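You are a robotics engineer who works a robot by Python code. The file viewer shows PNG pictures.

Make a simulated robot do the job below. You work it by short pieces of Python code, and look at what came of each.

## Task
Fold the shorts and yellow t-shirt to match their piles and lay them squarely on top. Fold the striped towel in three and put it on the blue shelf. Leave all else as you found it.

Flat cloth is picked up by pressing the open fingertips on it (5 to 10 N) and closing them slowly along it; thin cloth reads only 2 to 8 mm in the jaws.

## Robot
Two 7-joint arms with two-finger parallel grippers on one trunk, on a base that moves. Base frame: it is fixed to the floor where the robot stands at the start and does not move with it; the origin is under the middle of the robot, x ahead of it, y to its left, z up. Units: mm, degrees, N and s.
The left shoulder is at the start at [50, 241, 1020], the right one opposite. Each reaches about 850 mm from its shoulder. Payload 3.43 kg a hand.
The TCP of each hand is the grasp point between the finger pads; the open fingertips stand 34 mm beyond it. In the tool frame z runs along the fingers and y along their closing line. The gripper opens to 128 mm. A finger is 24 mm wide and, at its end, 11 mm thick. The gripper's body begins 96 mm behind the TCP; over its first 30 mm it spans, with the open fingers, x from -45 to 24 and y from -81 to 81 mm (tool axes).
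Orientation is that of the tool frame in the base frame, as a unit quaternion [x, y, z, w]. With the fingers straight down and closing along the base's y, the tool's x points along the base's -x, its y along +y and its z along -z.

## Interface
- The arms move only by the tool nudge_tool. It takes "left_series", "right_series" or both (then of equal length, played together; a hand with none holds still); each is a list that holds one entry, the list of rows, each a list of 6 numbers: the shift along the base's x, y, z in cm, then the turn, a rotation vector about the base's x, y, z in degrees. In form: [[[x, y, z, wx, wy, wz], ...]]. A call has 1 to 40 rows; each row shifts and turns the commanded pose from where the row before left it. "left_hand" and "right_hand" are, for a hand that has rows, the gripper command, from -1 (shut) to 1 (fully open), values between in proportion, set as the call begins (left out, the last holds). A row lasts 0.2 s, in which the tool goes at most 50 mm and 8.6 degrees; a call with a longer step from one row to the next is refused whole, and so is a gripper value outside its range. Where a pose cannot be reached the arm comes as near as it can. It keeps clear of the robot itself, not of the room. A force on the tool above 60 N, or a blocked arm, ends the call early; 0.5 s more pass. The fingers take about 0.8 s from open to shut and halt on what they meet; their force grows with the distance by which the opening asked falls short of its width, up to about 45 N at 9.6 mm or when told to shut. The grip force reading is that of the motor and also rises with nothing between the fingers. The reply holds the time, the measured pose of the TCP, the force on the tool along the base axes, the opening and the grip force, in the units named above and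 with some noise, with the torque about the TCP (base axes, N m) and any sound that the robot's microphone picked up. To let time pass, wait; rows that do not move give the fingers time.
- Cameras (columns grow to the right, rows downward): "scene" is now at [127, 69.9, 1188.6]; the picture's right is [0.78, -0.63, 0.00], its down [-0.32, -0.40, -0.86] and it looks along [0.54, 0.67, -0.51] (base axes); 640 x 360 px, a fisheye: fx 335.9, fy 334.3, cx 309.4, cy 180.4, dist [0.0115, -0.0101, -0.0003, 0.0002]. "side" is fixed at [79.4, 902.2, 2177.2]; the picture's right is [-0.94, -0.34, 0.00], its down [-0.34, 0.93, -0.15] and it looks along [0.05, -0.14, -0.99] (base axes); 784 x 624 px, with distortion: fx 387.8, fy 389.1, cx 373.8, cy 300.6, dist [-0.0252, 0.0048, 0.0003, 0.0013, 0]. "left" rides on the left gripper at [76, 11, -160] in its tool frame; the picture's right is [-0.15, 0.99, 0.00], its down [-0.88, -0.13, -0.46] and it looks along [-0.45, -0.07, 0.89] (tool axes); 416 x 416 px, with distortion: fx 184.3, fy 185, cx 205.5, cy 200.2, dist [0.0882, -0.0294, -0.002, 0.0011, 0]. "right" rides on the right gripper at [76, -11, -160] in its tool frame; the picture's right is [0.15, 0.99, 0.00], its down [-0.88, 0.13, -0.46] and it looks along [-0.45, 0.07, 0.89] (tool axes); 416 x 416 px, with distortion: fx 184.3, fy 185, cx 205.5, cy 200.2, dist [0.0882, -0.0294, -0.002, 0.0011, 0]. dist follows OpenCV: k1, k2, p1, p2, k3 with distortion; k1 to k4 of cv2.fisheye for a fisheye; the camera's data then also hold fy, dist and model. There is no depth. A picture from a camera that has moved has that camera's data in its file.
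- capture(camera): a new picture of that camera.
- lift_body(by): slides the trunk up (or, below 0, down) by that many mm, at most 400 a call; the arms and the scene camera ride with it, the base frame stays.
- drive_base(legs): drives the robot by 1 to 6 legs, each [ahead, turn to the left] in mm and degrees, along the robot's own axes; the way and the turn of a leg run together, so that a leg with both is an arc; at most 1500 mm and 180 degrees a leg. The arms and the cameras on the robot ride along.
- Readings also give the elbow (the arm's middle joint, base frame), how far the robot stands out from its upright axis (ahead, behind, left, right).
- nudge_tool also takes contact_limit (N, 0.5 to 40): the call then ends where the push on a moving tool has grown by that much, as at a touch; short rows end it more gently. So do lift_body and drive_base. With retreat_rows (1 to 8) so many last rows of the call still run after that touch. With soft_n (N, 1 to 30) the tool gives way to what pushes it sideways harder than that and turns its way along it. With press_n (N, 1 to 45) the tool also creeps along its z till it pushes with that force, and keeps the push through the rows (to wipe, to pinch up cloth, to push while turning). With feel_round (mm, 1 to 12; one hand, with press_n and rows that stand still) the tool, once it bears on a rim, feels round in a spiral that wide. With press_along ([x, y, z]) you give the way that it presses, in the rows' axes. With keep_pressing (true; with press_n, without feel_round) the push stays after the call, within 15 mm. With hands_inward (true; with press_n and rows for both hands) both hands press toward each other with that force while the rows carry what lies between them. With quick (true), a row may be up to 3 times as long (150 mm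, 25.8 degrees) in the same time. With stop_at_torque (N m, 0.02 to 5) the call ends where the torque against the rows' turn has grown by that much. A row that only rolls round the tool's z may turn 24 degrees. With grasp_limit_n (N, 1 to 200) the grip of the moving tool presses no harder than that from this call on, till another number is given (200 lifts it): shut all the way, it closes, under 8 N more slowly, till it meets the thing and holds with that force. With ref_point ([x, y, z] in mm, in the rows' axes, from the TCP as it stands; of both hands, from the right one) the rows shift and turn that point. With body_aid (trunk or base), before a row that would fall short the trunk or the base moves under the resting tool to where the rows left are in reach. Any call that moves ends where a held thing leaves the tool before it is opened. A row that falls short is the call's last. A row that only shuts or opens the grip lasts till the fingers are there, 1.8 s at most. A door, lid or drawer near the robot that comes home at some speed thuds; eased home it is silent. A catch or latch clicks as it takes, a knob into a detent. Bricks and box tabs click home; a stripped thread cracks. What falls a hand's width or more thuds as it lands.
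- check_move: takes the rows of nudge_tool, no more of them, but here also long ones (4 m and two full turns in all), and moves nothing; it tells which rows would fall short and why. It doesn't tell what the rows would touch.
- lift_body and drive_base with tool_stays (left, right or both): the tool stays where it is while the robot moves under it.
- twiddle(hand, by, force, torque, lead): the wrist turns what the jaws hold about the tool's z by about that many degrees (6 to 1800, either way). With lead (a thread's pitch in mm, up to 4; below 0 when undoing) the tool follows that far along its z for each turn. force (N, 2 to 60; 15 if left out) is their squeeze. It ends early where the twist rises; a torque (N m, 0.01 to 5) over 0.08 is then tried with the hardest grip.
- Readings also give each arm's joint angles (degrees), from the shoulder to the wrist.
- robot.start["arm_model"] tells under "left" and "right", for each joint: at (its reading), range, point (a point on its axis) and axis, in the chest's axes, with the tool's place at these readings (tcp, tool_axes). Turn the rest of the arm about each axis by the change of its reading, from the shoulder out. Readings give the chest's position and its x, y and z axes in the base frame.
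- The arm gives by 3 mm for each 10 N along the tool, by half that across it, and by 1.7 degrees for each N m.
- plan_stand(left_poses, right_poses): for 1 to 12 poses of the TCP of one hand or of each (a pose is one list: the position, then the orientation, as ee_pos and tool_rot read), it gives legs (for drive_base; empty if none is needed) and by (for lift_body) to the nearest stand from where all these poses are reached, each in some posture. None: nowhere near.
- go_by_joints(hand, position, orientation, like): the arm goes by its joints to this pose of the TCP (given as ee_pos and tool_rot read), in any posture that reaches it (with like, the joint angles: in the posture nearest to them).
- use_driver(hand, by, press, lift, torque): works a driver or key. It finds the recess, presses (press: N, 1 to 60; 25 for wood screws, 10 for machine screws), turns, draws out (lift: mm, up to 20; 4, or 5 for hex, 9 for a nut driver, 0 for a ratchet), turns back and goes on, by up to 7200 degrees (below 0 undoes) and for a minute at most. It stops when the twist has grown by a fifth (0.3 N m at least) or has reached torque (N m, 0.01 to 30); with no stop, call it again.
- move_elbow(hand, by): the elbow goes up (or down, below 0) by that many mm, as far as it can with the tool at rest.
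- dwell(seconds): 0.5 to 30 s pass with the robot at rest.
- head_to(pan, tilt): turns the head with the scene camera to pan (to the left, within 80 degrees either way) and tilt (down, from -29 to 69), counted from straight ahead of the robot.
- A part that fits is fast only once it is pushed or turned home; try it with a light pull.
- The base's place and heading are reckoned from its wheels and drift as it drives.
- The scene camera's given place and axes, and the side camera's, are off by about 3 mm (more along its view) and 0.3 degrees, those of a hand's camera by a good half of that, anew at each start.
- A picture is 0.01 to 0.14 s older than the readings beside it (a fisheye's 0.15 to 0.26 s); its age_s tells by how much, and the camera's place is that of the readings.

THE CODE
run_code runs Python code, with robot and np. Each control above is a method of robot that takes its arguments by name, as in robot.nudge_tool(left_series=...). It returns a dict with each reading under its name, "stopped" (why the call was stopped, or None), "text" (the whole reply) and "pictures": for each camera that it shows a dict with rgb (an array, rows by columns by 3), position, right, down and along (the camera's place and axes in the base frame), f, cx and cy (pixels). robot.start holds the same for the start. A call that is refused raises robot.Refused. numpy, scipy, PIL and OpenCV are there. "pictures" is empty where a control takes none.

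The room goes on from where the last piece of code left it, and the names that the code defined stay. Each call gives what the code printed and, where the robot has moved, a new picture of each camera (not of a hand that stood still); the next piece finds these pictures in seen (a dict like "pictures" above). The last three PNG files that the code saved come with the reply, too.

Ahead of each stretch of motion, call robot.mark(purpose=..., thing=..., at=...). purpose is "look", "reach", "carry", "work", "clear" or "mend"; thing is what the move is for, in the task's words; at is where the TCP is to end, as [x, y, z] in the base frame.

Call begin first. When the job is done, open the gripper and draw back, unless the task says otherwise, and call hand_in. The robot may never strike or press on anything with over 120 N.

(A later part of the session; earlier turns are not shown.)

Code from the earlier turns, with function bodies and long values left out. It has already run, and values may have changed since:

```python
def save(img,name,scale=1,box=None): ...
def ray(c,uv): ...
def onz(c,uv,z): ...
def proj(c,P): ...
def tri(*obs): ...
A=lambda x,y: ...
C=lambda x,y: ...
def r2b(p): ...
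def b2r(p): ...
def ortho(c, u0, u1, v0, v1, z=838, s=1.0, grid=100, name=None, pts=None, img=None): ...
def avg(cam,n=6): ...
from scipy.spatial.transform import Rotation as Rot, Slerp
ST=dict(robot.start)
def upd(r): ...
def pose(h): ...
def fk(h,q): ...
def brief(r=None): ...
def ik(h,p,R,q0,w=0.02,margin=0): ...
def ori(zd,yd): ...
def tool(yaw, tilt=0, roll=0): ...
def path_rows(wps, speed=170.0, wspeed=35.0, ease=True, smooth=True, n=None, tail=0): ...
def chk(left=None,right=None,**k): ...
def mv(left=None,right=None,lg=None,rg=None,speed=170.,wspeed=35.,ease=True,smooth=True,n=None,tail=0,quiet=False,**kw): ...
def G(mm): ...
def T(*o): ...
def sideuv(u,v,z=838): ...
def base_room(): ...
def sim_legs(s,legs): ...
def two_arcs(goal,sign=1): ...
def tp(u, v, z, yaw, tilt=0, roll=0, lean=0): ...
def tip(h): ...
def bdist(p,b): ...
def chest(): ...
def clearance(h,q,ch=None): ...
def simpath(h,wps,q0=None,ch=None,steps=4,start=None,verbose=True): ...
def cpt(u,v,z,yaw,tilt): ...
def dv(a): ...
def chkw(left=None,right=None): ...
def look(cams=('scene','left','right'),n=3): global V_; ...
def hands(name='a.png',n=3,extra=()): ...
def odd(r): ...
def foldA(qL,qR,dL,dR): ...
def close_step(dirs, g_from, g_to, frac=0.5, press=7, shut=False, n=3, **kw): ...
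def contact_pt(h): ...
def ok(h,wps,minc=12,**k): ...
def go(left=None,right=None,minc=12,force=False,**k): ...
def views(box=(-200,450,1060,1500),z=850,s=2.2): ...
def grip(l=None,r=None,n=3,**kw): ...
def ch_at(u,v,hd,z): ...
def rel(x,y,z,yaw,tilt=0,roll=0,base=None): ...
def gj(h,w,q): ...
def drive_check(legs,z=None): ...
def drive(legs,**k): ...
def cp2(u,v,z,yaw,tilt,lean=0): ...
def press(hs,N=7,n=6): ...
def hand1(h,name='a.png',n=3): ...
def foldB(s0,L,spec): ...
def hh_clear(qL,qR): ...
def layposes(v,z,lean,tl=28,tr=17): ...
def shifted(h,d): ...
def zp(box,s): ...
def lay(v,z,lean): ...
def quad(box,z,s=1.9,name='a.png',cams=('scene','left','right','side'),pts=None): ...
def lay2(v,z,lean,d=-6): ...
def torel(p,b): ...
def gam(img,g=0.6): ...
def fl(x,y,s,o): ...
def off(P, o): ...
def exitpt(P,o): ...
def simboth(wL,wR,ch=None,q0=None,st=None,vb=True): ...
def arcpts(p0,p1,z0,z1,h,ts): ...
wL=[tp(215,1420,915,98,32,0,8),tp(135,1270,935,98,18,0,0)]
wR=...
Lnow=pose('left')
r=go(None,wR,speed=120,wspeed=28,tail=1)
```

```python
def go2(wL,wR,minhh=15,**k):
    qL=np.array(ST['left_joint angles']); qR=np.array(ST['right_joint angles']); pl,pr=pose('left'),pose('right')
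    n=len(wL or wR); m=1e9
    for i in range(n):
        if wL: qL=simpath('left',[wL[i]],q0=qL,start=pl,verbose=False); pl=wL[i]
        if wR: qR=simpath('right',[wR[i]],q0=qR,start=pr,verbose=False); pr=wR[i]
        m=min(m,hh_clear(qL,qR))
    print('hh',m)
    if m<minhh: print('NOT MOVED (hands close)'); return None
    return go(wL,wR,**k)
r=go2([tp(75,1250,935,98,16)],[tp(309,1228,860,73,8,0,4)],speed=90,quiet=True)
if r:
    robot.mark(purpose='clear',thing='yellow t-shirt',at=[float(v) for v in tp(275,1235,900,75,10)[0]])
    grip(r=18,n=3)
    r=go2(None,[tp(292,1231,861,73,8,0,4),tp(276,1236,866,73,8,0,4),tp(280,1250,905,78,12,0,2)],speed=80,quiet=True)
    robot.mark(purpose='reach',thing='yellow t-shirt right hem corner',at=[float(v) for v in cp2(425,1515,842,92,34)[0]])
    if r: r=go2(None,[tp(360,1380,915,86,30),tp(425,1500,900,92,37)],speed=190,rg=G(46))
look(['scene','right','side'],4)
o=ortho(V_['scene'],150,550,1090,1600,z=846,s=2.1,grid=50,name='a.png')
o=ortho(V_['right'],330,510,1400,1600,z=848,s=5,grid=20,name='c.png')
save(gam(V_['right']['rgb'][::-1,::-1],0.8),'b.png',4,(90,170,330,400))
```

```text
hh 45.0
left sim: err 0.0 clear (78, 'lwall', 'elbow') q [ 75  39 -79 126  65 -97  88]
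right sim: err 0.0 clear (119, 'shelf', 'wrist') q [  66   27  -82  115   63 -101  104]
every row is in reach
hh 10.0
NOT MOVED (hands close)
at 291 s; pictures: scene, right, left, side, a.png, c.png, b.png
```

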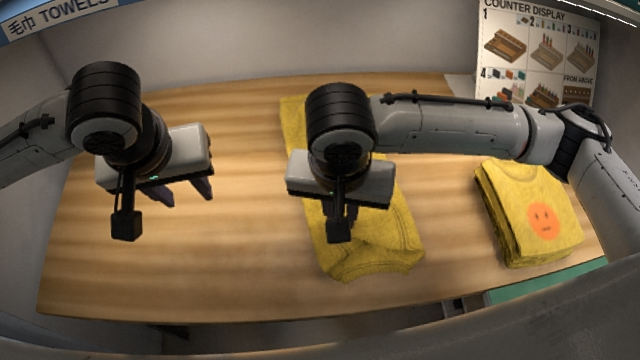

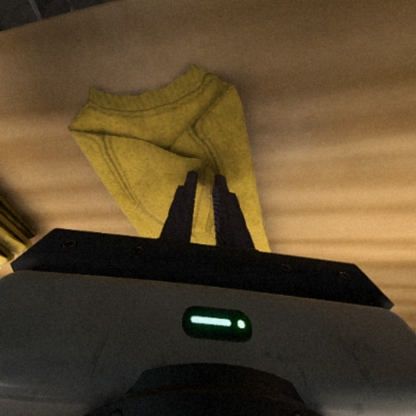

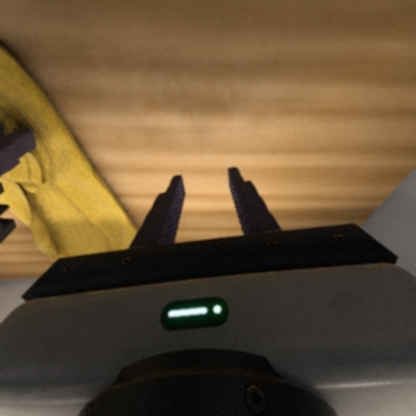

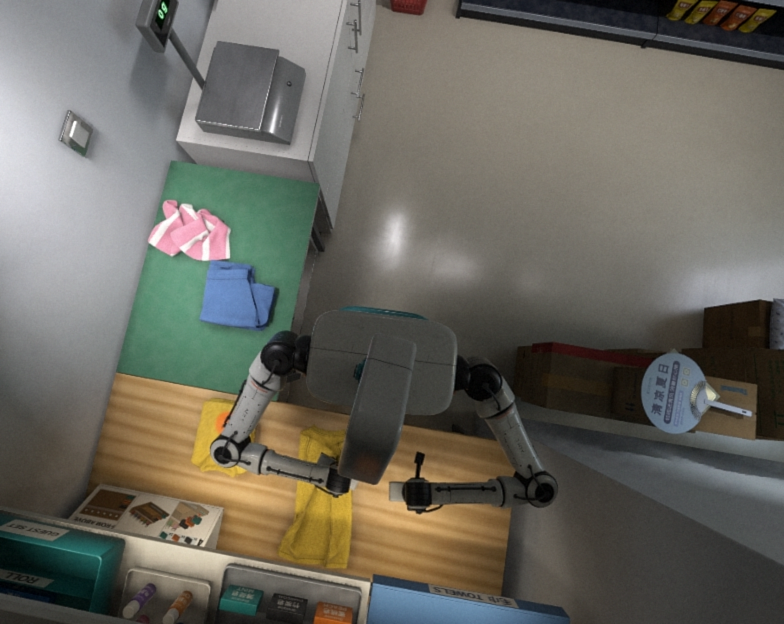

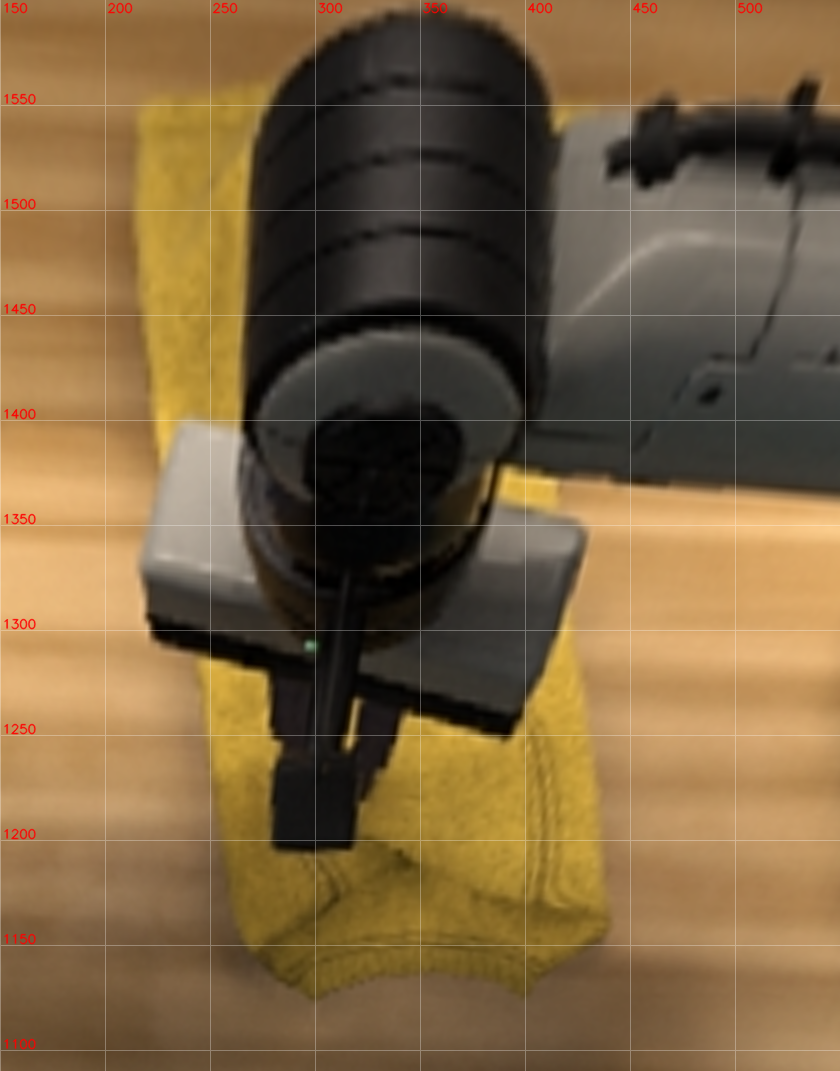

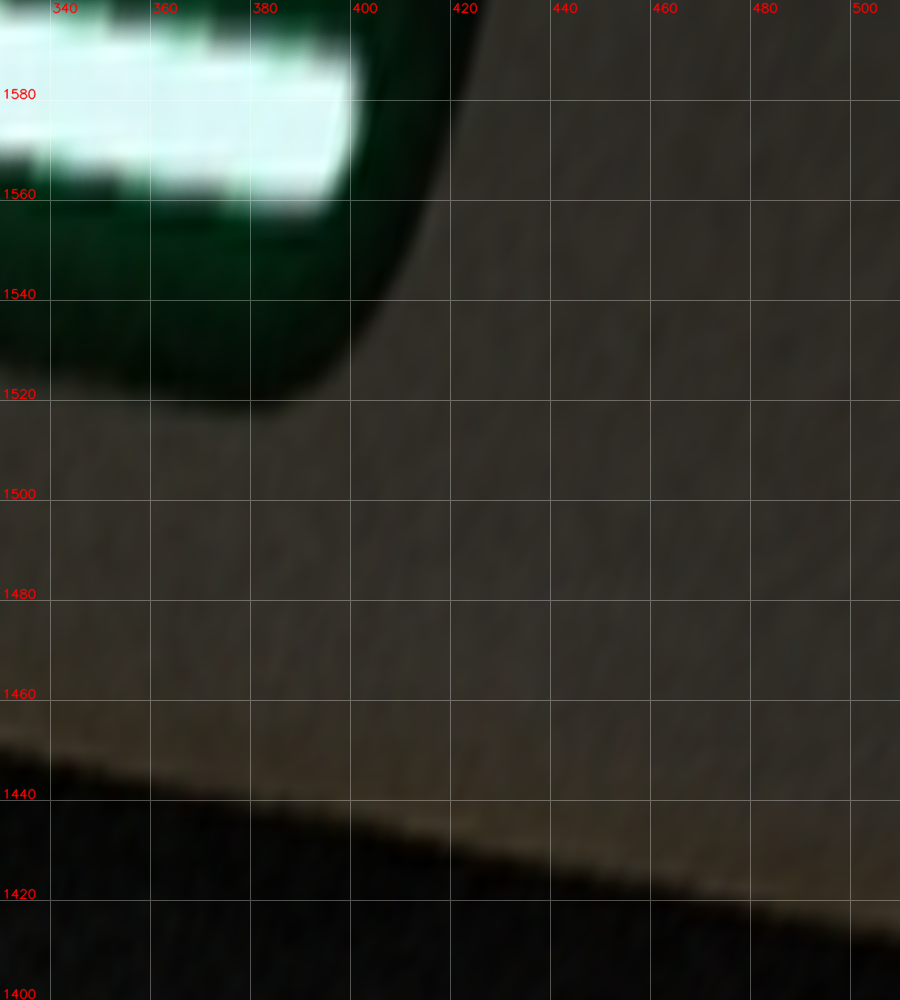

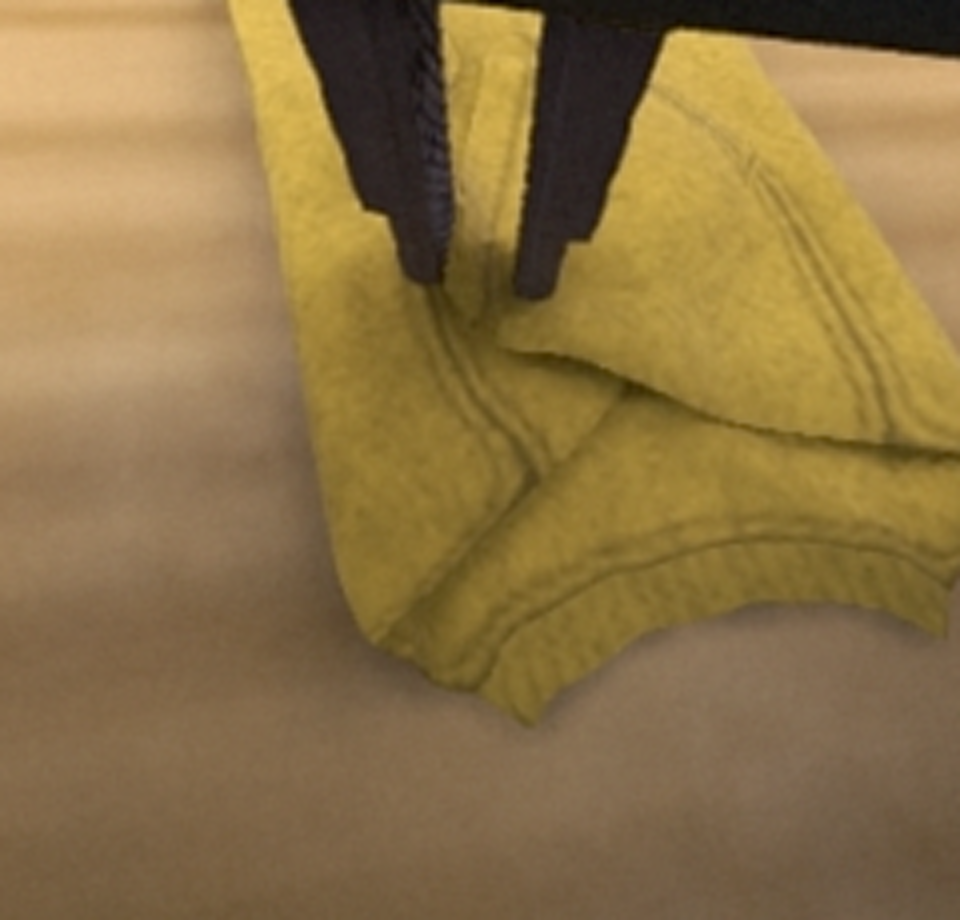

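```python
r=go2(None,[tp(296,1231,863,74,8,0,0),tp(292,1240,885,76,10,0,-1),tp(305,1275,912,80,16,0,0)],speed=110,quiet=True)
robot.mark(purpose='reach',thing='yellow t-shirt right hem corner',at=[float(v) for v in cp2(425,1515,842,92,34)[0]])
if r: r=go2(None,[tp(365,1390,912,86,32),tp(425,1505,898,92,37)],speed=190,rg=G(46))
look(['scene','right','side'],4)
o=ortho(V_['scene'],150,550,1090,1600,z=846,s=2.1,grid=50,name='a.png')
o=ortho(V_['right'],330,510,1400,1600,z=848,s=5,grid=20,name='c.png')
save(gam(V_['right']['rgb'][::-1,::-1],0.8),'b.png',4,(90,170,330,400))
```

```text
hh 33.0
right sim: err 0.0 clear (102, 'shelf', 'wrist') q [ 73  30 -81 118  61 -99  96]
every row is in reach
hh 118.0
right sim: err 0.0 clear (28, 'shelf', 'wrist') q [ 73  43 -84  92  46 -62  59]
every row is in reach
left room [  75.9 1240.6  967.4] tip [  74.6 1250.   934.8] z [-0.04  0.28 -0.96] y [-0.99 -0.14  0.  ] F [-0.3, 0.1, 1.1] gap 49.7 gf 0.2 
    q [75.0, 39.0, -78.9, 126.0, 65.0, -97.9, 88.0] elb [-207. 1117. 1155.]
right room [ 425.3 1484.1  925.6] tip [ 424.5 1504.7  898.6] z [-0.02  0.61 -0.79] y [-1.   -0.04  0.  ] F [0.0, -0.4, 1.6] gap 46.4 gf 0.1 
    q [72.9, 43.2, -84.6, 92.2, 45.6, -61.9, 59.5] elb [ 652. 1142. 1148.]
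base room [224.2 839.8] hd 92.7 chest z 1216.9 out [660.0, 280.0, 480.0, 500.0] stopped None t 296.4
at 296 s; pictures: scene, right, side, a.png, c.png, b.png
```

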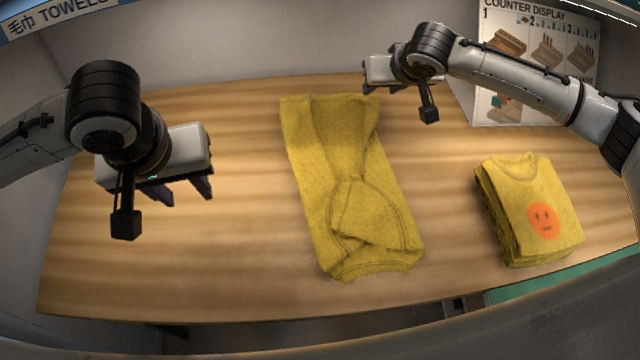

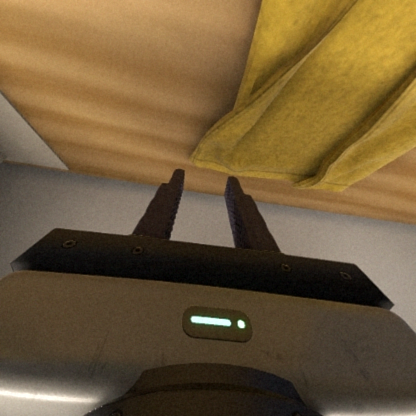

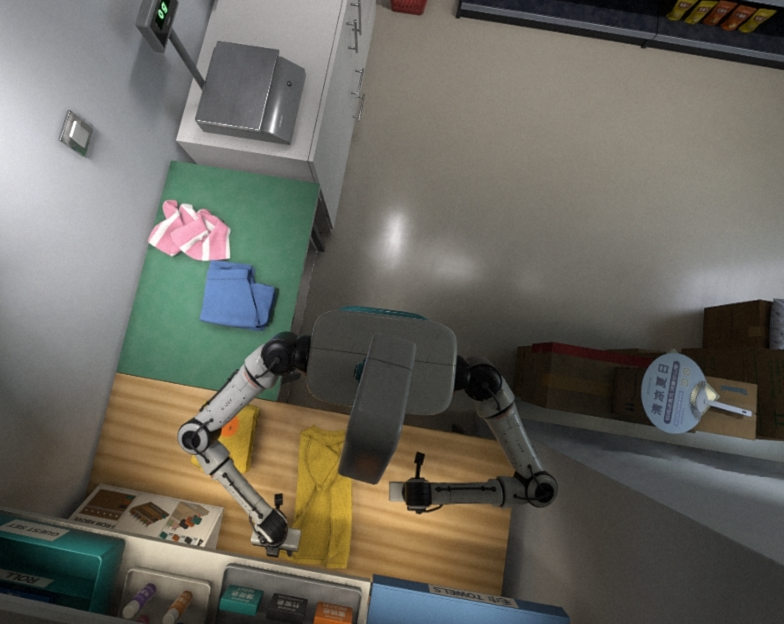

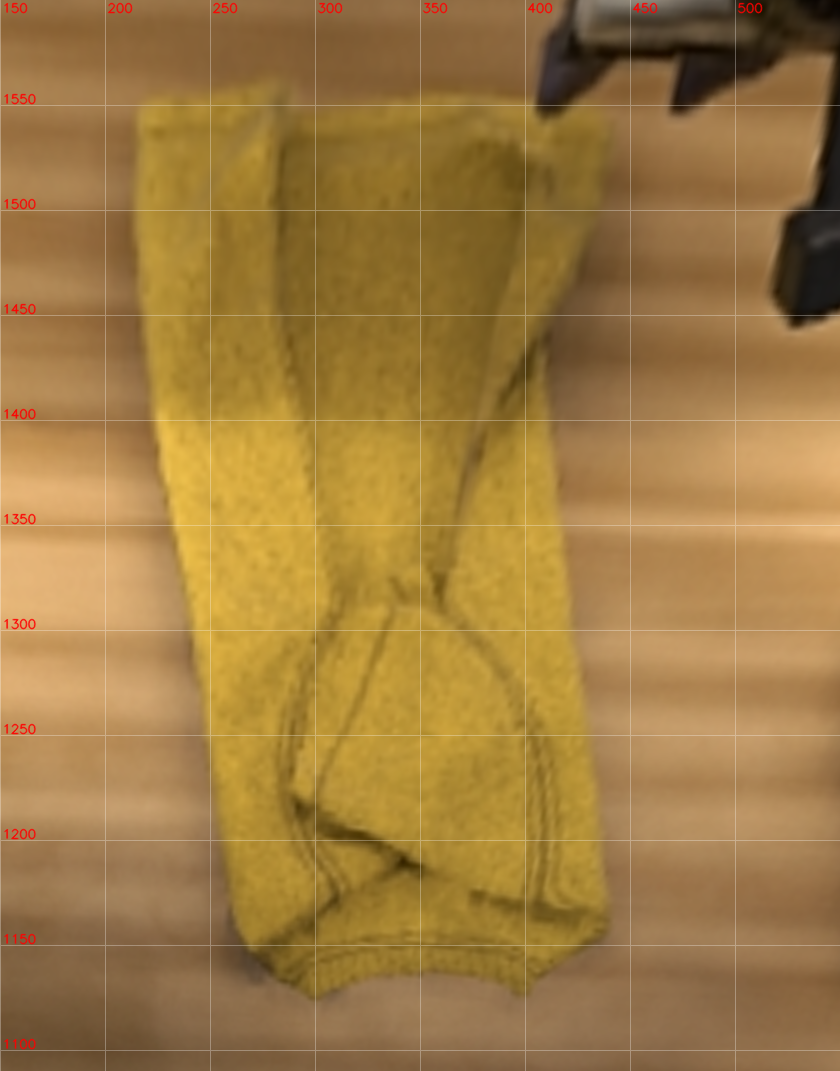

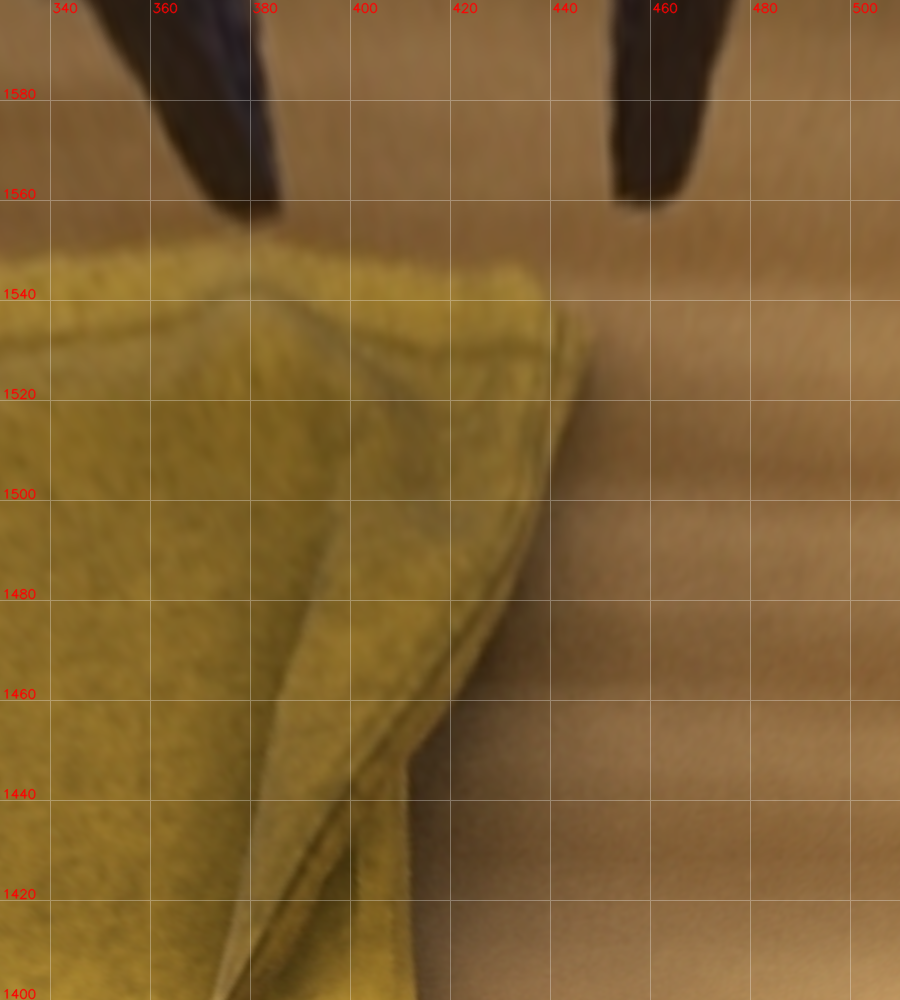

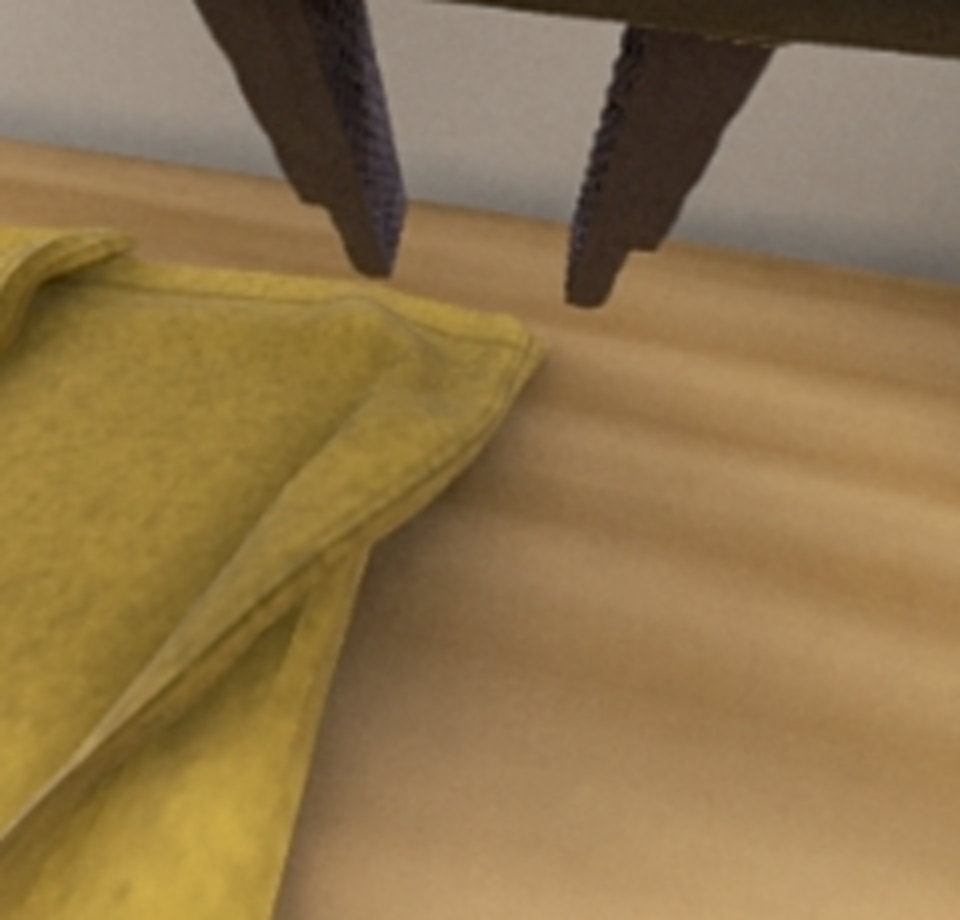

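```python
r=go2(None,[cp2(432,1512,862,90,36,-2),cp2(432,1514,844.5,88,35,-3.5)],speed=70,quiet=True,rg=G(34))
if r:
    press(['right'],7,4); print(contact_pt('right'))
    close_step({'right':178},34,20)
    close_step({'right':178},20,9)
    close_step({'right':178},9,2,shut=True,n=5,grasp_limit_n=35)
    brief()
    look(['scene','right'],3)
    save(gam(V_['right']['rgb'][::-1,::-1],0.8),'a.png',4,(90,170,330,400))
```

```text
hh 243.0
right sim: err 0.0 clear (40, 'shelf', 'wrist') q [ 69  40 -85  81  48 -55  57]
every row is in reach
[ 431.55296521 1514.48274339  841.04733341]
left room [  75.8 1240.2  967.6] tip [  74.5 1249.6  935. ] z [-0.04  0.28 -0.96] y [-0.99 -0.14  0.  ] F [-0.2, -0.3, 1.1] gap 49.7 gf 0.0 
    q [75.0, 39.0, -78.9, 126.0, 65.0, -97.9, 88.0] elb [-207. 1117. 1155.]
right room [ 417.4 1505.4  876.3] tip [ 416.  1525.   848.6] z [-0.04  0.58 -0.82] y [-1.   -0.    0.05] F [-0.4, 0.3, 5.1] gap 2.5 gf 44.8 
    q [68.4, 37.4, -83.6, 80.5, 46.4, -56.0, 57.8] elb [ 626. 1151. 1124.]
base room [224.2 839.9] hd 92.7 chest z 1216.9 out [680.0, 280.0, 480.0, 480.0] stopped None t 302.4
at 302 s; pictures: scene, right, side, a.png
```

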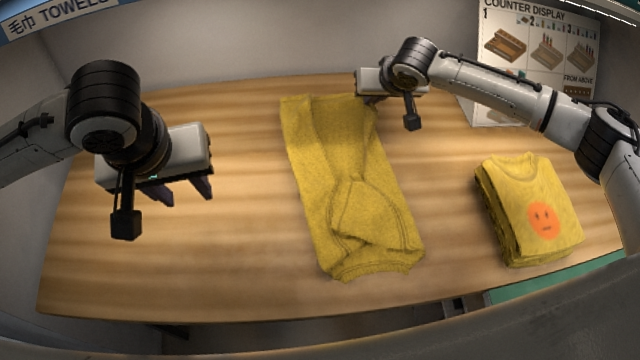

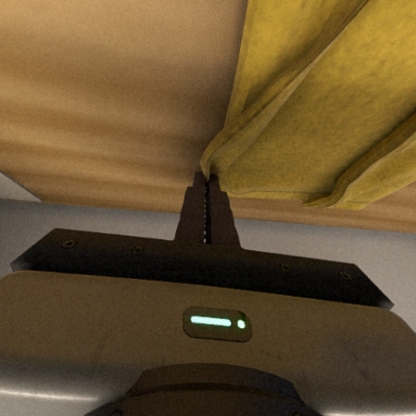

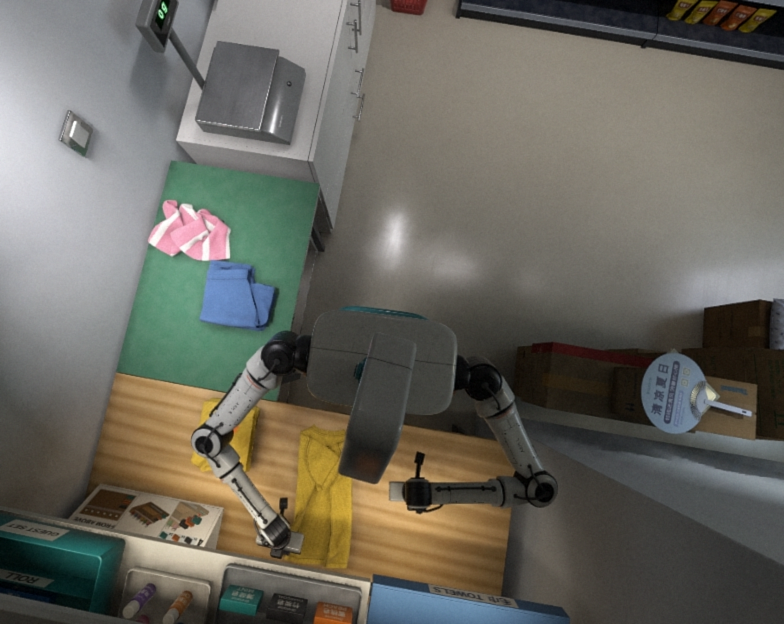

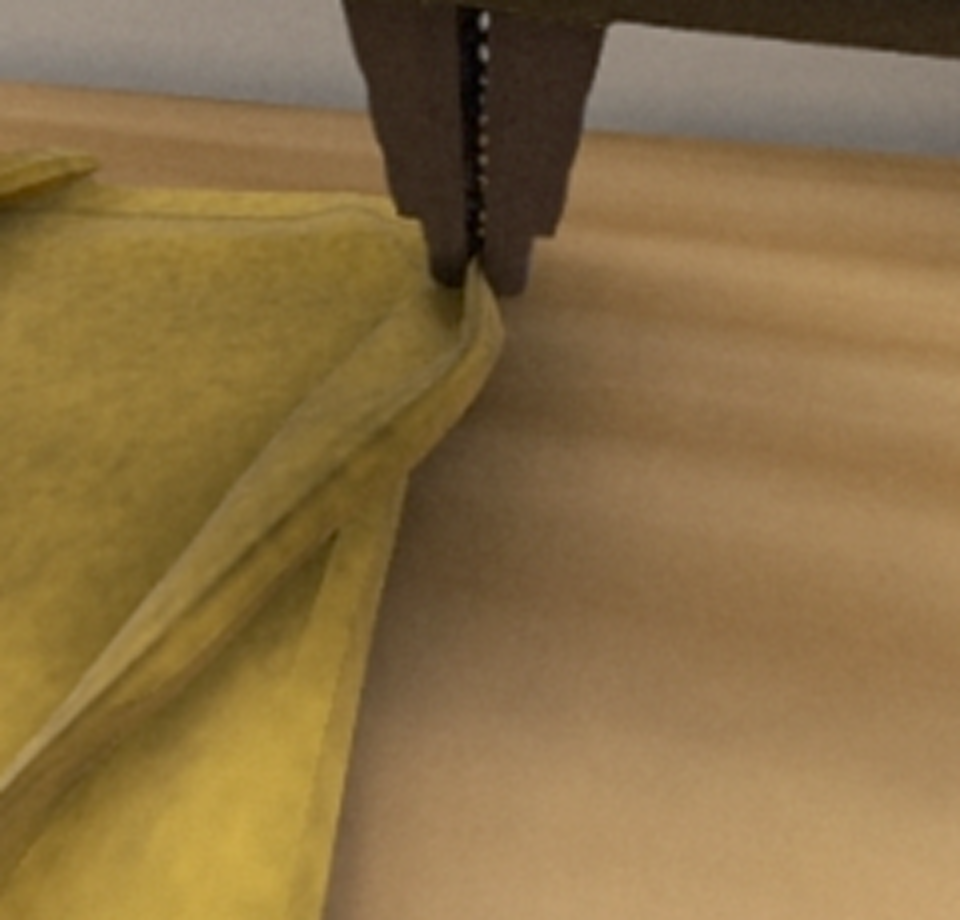

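```python
wR=[tp(412,1528,866,90,36,0,-1),tp(392,1532,879,92,36,0,2),tp(368,1532,873,94,36,0,5),tp(355,1530,857,96,36,0,7)]
robot.mark(purpose='work',thing='yellow t-shirt: fold the right side in',at=[float(v) for v in wR[-1][0]])
r=go2(None,wR,speed=70,tail=1)
look(['scene','right','side'],4)
o=ortho(V_['right'],180,450,1330,1600,z=846,s=3.6,grid=20,name='c.png')
o=ortho(V_['side'],150,550,1090,1600,z=846,s=2.1,grid=50,name='b.png')
```

```text
hh 157.0
right sim: err 0.0 clear (43, 'shelf', 'wrist') q [ 71  25 -87  76  40 -65  61]
every row is in reach
right off by 4.4 mm 0.4 deg
left room [  76.  1240.5  967.5] tip [  74.6 1249.9  934.9] z [-0.04  0.28 -0.96] y [-0.99 -0.14  0.  ] F [-0.2, -0.2, 1.0] gap 49.7 gf 0.0 
    q [75.0, 39.0, -78.9, 126.0, 65.0, -97.9, 88.0] elb [-207. 1117. 1155.]
right room [ 352.9 1509.6  879.9] tip [ 355.1 1529.7  852.5] z [ 0.07  0.59 -0.81] y [-0.99 -0.03 -0.1 ] F [1.1, -1.3, 3.4] gap 2.5 gf 45.1 
    q [70.4, 24.9, -86.1, 75.5, 39.5, -65.6, 60.3] elb [ 565. 1181. 1121.]
base room [224.2 839.8] hd 92.7 chest z 1216.9 out [690.0, 280.0, 480.0, 420.0] stopped None t 304.8
at 305 s; pictures: scene, right, side, c.png, b.png
```

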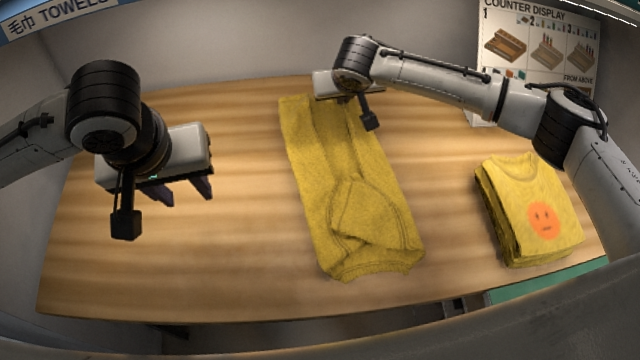

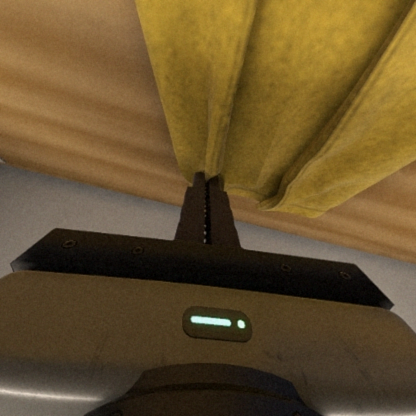

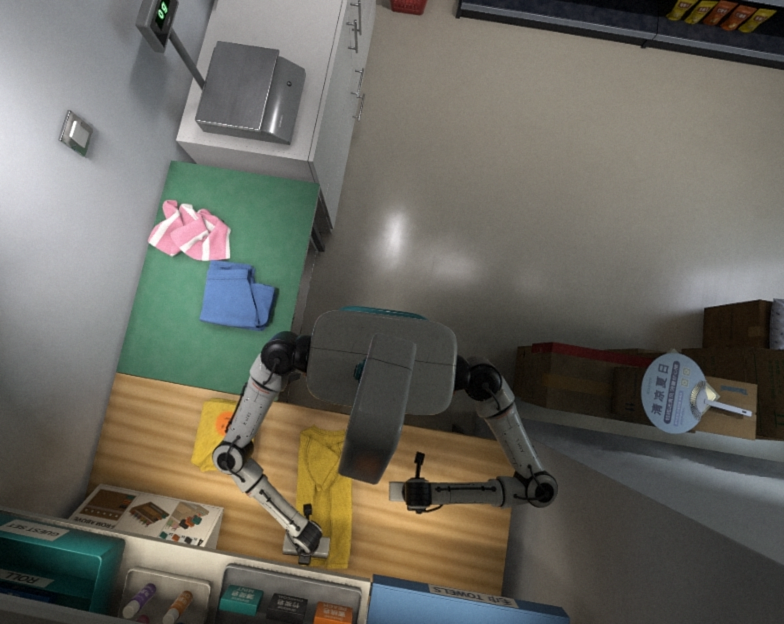

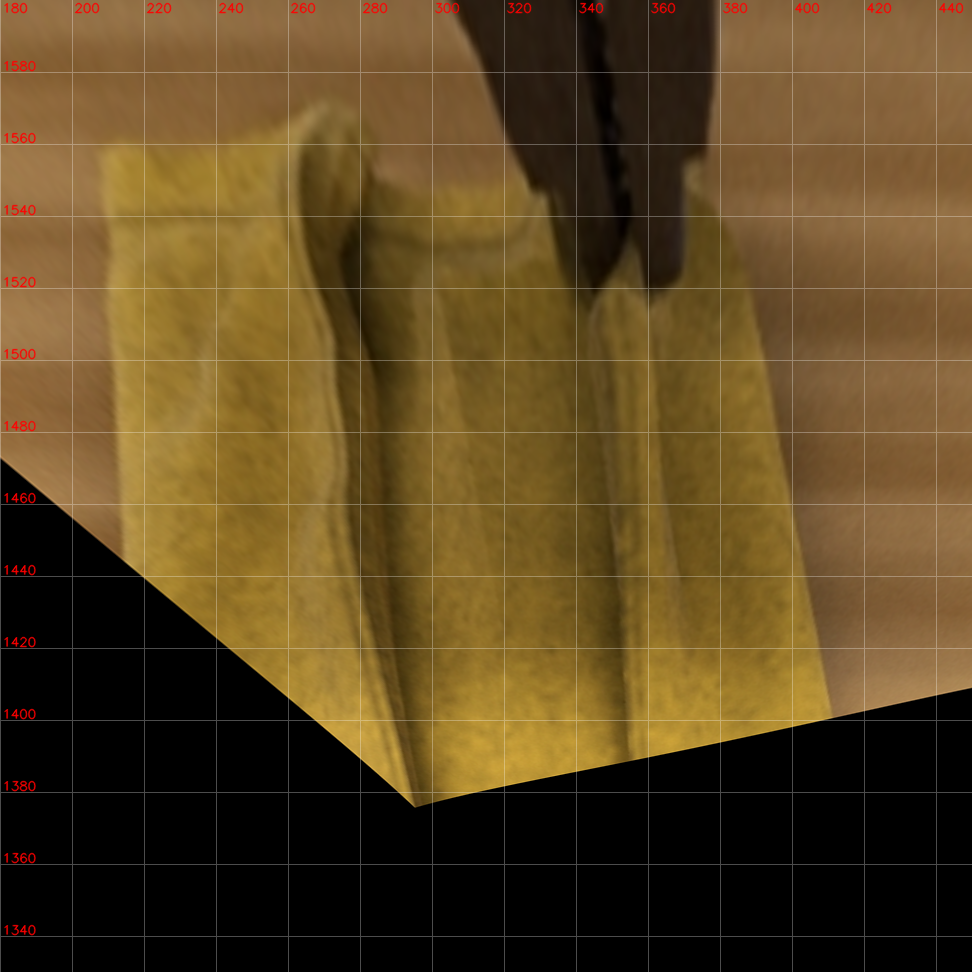

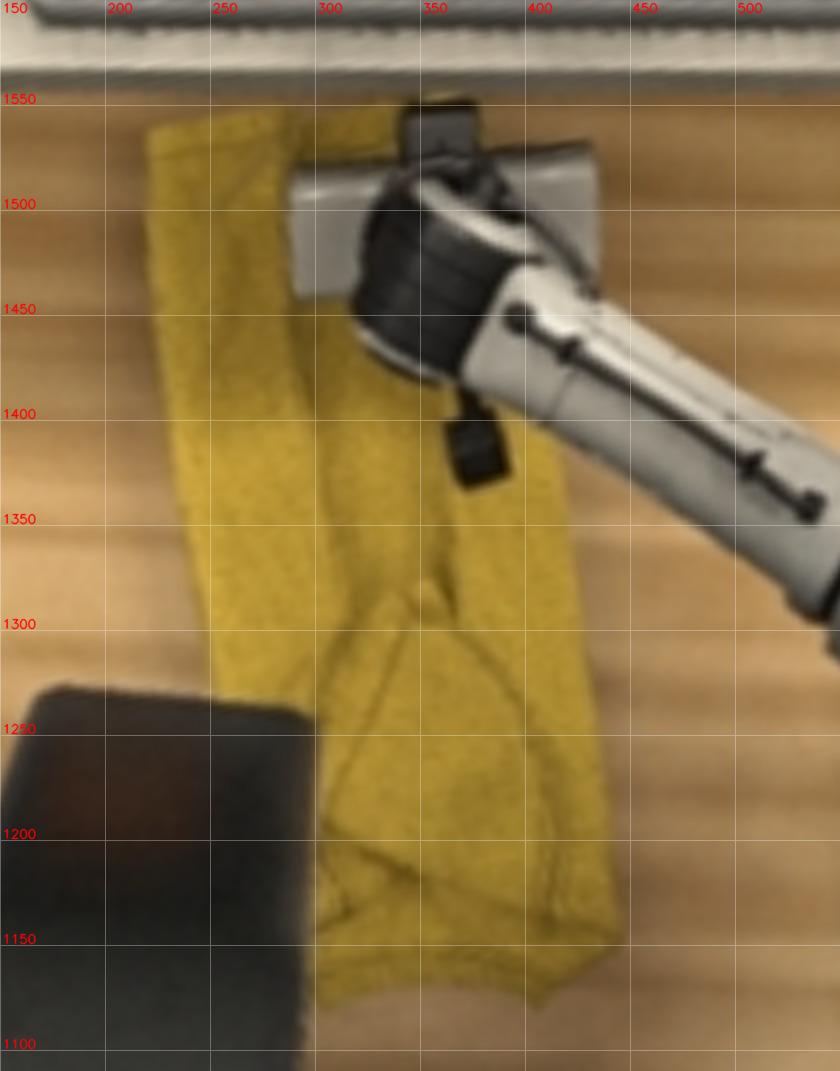

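```python
robot.mark(purpose='clear',thing='yellow t-shirt',at=[float(v) for v in tp(330,1515,885,96,37)[0]])
r=go2(None,[tp(354,1530,858,96,36,0,5)],speed=40,quiet=True,rg=G(16),tail=2)
r=go2(None,[tp(338,1529,858,96,36,0,2),tp(322,1527,861,96,36,0,0),tp(325,1505,890,96,37,0,0)],speed=80,quiet=True)
# planning only from here
def sp(u,v,z,yaw,tilt,roll,side=0):
    # like tp, with the whole hand also leaned sideways (about the facing direction); +side = fingers point right
    R=Rot.from_rotvec(r2b([*dv(yaw),0])*np.radians(-side))*tool(yaw+10.6,tilt,roll)
    return (r2b([u,v,z])-34*R.as_matrix()[:,2],R)
print(b2r(sp(0,0,0,90,0,0,10)[1].as_matrix()[:,2]))
wR=[sp(375,1340,915,97,24,-40,-2),sp(421,1156,890,98,4,-90,-4)]
wL=[sp(170,1200,925,98,10,45,2),sp(279,1149,890,98,4,90,4)]
_=simboth(wL,wR)
look(['scene','side'],4)
o=ortho(V_['scene'],150,550,1090,1600,z=846,s=2.1,grid=50,name='a.png')
```

```text
hh 164.0
right sim: err 0.0 clear (64, 'shelf', 'wrist') q [ 70  27 -85  77  41 -64  59]
every row is in reach
hh 147.0
right sim: err 0.0 clear (36, 'shelf', 'wrist') q [ 71  30 -83  87  42 -66  61]
every row is in reach
[ 1.73648178e-01 -1.50891217e-17 -9.84807753e-01]
left q [ 78  23 -84 122  71 -97  58] err 0.0 elb [-131. 1162. 1159.] (88, 'lwall', 'elbow')
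right q [ 80  49 -89 120  59 -76  30] err 0.0 elb [ 678. 1127. 1179.] (30, 'shelf', 'wrist')
   hh 82.0 dist 238
left q [ 77   4 -91 111  72 -91  22] err 0.0 elb [ -32. 1182. 1149.] (124, 'shelf', 'elbow')
right q [ 81  65 -95 140  75 -79 -19] err 0.0 elb [ 731. 1063. 1192.] (90, 'shelf', 'wrist')
   hh 64.0 dist 131
at 307 s; pictures: scene, right, side, a.png
```

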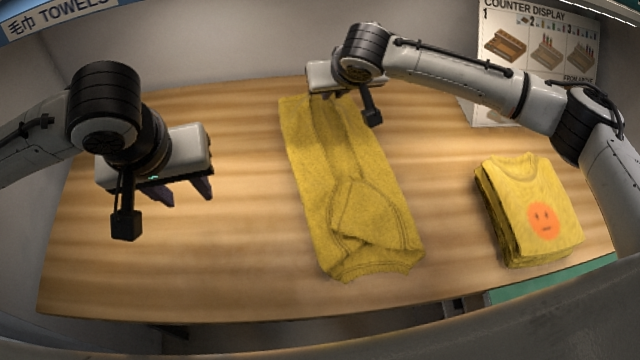

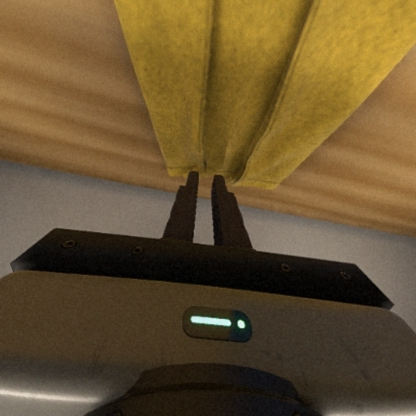

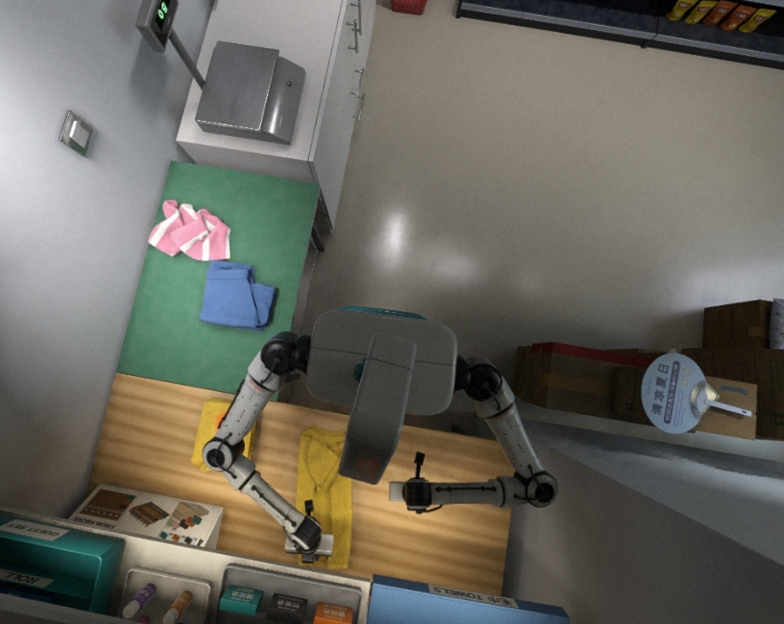

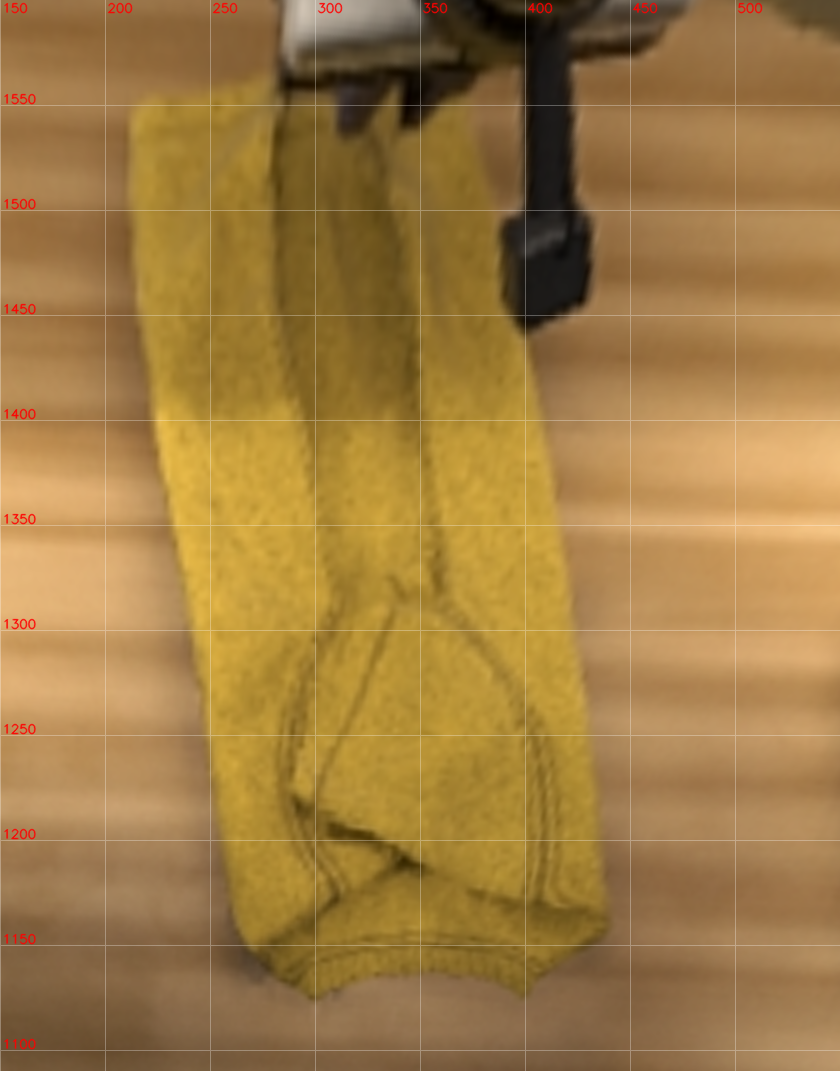

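```python
qs=simboth(wL,wR,vb=False)
def halfpath(p0,p1,z1,h=72):
    ts=[0.0,0.08,0.25,0.5,0.75,0.92,1.0]
    zs=[845,845+0.55*h,845+0.95*h,845+1.05*h,845+0.85*h,z1+0.25*h,z1]
    return [(*(np.array(p0)+(np.array(p1)-np.array(p0))*t),z) for t,z in zip(ts,zs)][1:]
tl=[6,12,22,31,33,32]
PL=halfpath((277,1170),(230,1505),872); PR=halfpath((418,1177),(368,1529),872)
fL=[sp(*p,98,t,90,5) for p,t in zip(PL,tl)]; fR=[sp(*p,98,t,-90,-5) for p,t in zip(PR,tl)]
_=simboth(fL+[sp(224,1550,872,98,33,90,5)],fR+[sp(362,1572,872,98,33,-90,-5)],q0=qs,st=(sp(277,1170,845,98,4,90,4),sp(418,1177,845,98,4,-90,-4)))
```

```text
hh 82.0 dist 238
   hh 64.0 dist 131
left q [ 78   7 -91 106  71 -87  15] err 0.0 elb [ -46. 1182. 1153.] (124, 'shelf', 'elbow')
right q [ 81  62 -95 132  75 -76 -24] err 0.0 elb [ 721. 1078. 1190.] (127, 'shelf', 'wrist')
   hh 72.0 dist 130
left q [ 82   7 -90 102  70 -88  11] err 0.0 elb [ -50. 1186. 1176.] (108, 'shelf', 'wrist')
right q [ 84  58 -92 126  75 -76 -26] err 0.0 elb [ 711. 1093. 1199.] (91, 'shelf', 'wrist')
   hh 71.0 dist 130
left q [ 84   7 -92  95  62 -84   5] err 0.0 elb [ -50. 1187. 1186.] (71, 'shelf', 'wrist')
right q [ 84  53 -92 116  67 -70 -28] err 0.0 elb [ 693. 1114. 1195.] (50, 'shelf', 'wrist')
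   hh 68.0 dist 129
left q [ 83   6 -96  83  53 -76   1] err 0.0 elb [ -41. 1187. 1179.] (42, 'shelf', 'wrist')
right q [ 80  46 -92 102  57 -61 -29] err 0.0 elb [ 665. 1138. 1179.] (23, 'shelf', 'wrist')
   hh 64.0 dist 129
left q [ 82   2 -97  69  52 -68  -6] err 0.0 elb [ -24. 1187. 1170.] (30, 'shelf', 'wrist')
right q [ 79  39 -92  87  58 -55 -35] err 0.0 elb [ 632. 1160. 1168.] (19, 'shelf', 'wrist')
   hh 64.0 dist 128
left q [ 80  -1 -97  58  54 -64 -13] err 0.0 elb [  -6. 1185. 1160.] (31, 'shelf', 'wrist')
right q [ 78  33 -92  76  62 -52 -41] err 0.0 elb [ 607. 1173. 1160.] (27, 'shelf', 'wrist')
   hh 64.0 dist 128
left q [ 79  -7 -95  40  58 -58 -25] err 0.0 elb [  29. 1181. 1156.] (40, 'shelf', 'wrist')
right q [ 78  26 -91  62  66 -49 -50] err 0.0 elb [ 572. 1188. 1156.] (38, 'shelf', 'fore')
   hh 63.0 dist 128
at 307 s; pictures: none, as the robot has not moved
```

```python
robot.mark(purpose='reach',thing='yellow t-shirt shoulders',at=[float(v) for v in sp(421,1156,843,98,4,-90,-4)[0]])
r=go2(wL,wR,speed=200,wspeed=42,lg=G(44),rg=G(44))
look(['scene','right','left'],4)
o=ortho(V_['left'],230,370,1090,1230,z=848,s=6,grid=20,name='a.png')
o=ortho(V_['right'],340,480,1090,1230,z=848,s=6,grid=20,name='b.png')
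o=ortho(V_['scene'],230,480,1090,1230,z=848,s=4,grid=20,name='c.png')
```

```text
hh 64.0
left sim: err 0.0 clear (88, 'lwall', 'elbow') q [ 77   4 -91 111  72 -91  22]
right sim: err 0.0 clear (30, 'shelf', 'wrist') q [ 81  65 -95 140  75 -79 -19]
every row is in reach
left room [ 277.2 1146.6  924.3] tip [ 279.1 1149.2  890.5] z [ 0.06  0.08 -1.  ] y [-0.14  0.99  0.07] F [-0.8, 0.3, 0.0] gap 43.6 gf 0.0 
    q [77.7, 3.9, -91.2, 111.0, 72.6, -90.5, 22.3] elb [ -31. 1183. 1150.]
right room [ 424.1 1154.   922.9] tip [ 421.3 1156.   889.1] z [-0.08  0.06 -0.99] y [ 0.13 -0.99 -0.07] F [0.0, -0.3, 2.5] gap 43.6 gf 0.0 
    q [81.8, 65.2, -96.2, 140.1, 74.9, -78.7, -18.8] elb [ 732. 1062. 1194.]
base room [224.2 839.8] hd 92.7 chest z 1217.0 out [420.0, 280.0, 300.0, 570.0] stopped None t 310.8
at 311 s; pictures: scene, right, left, side, a.png, b.png, c.png
```

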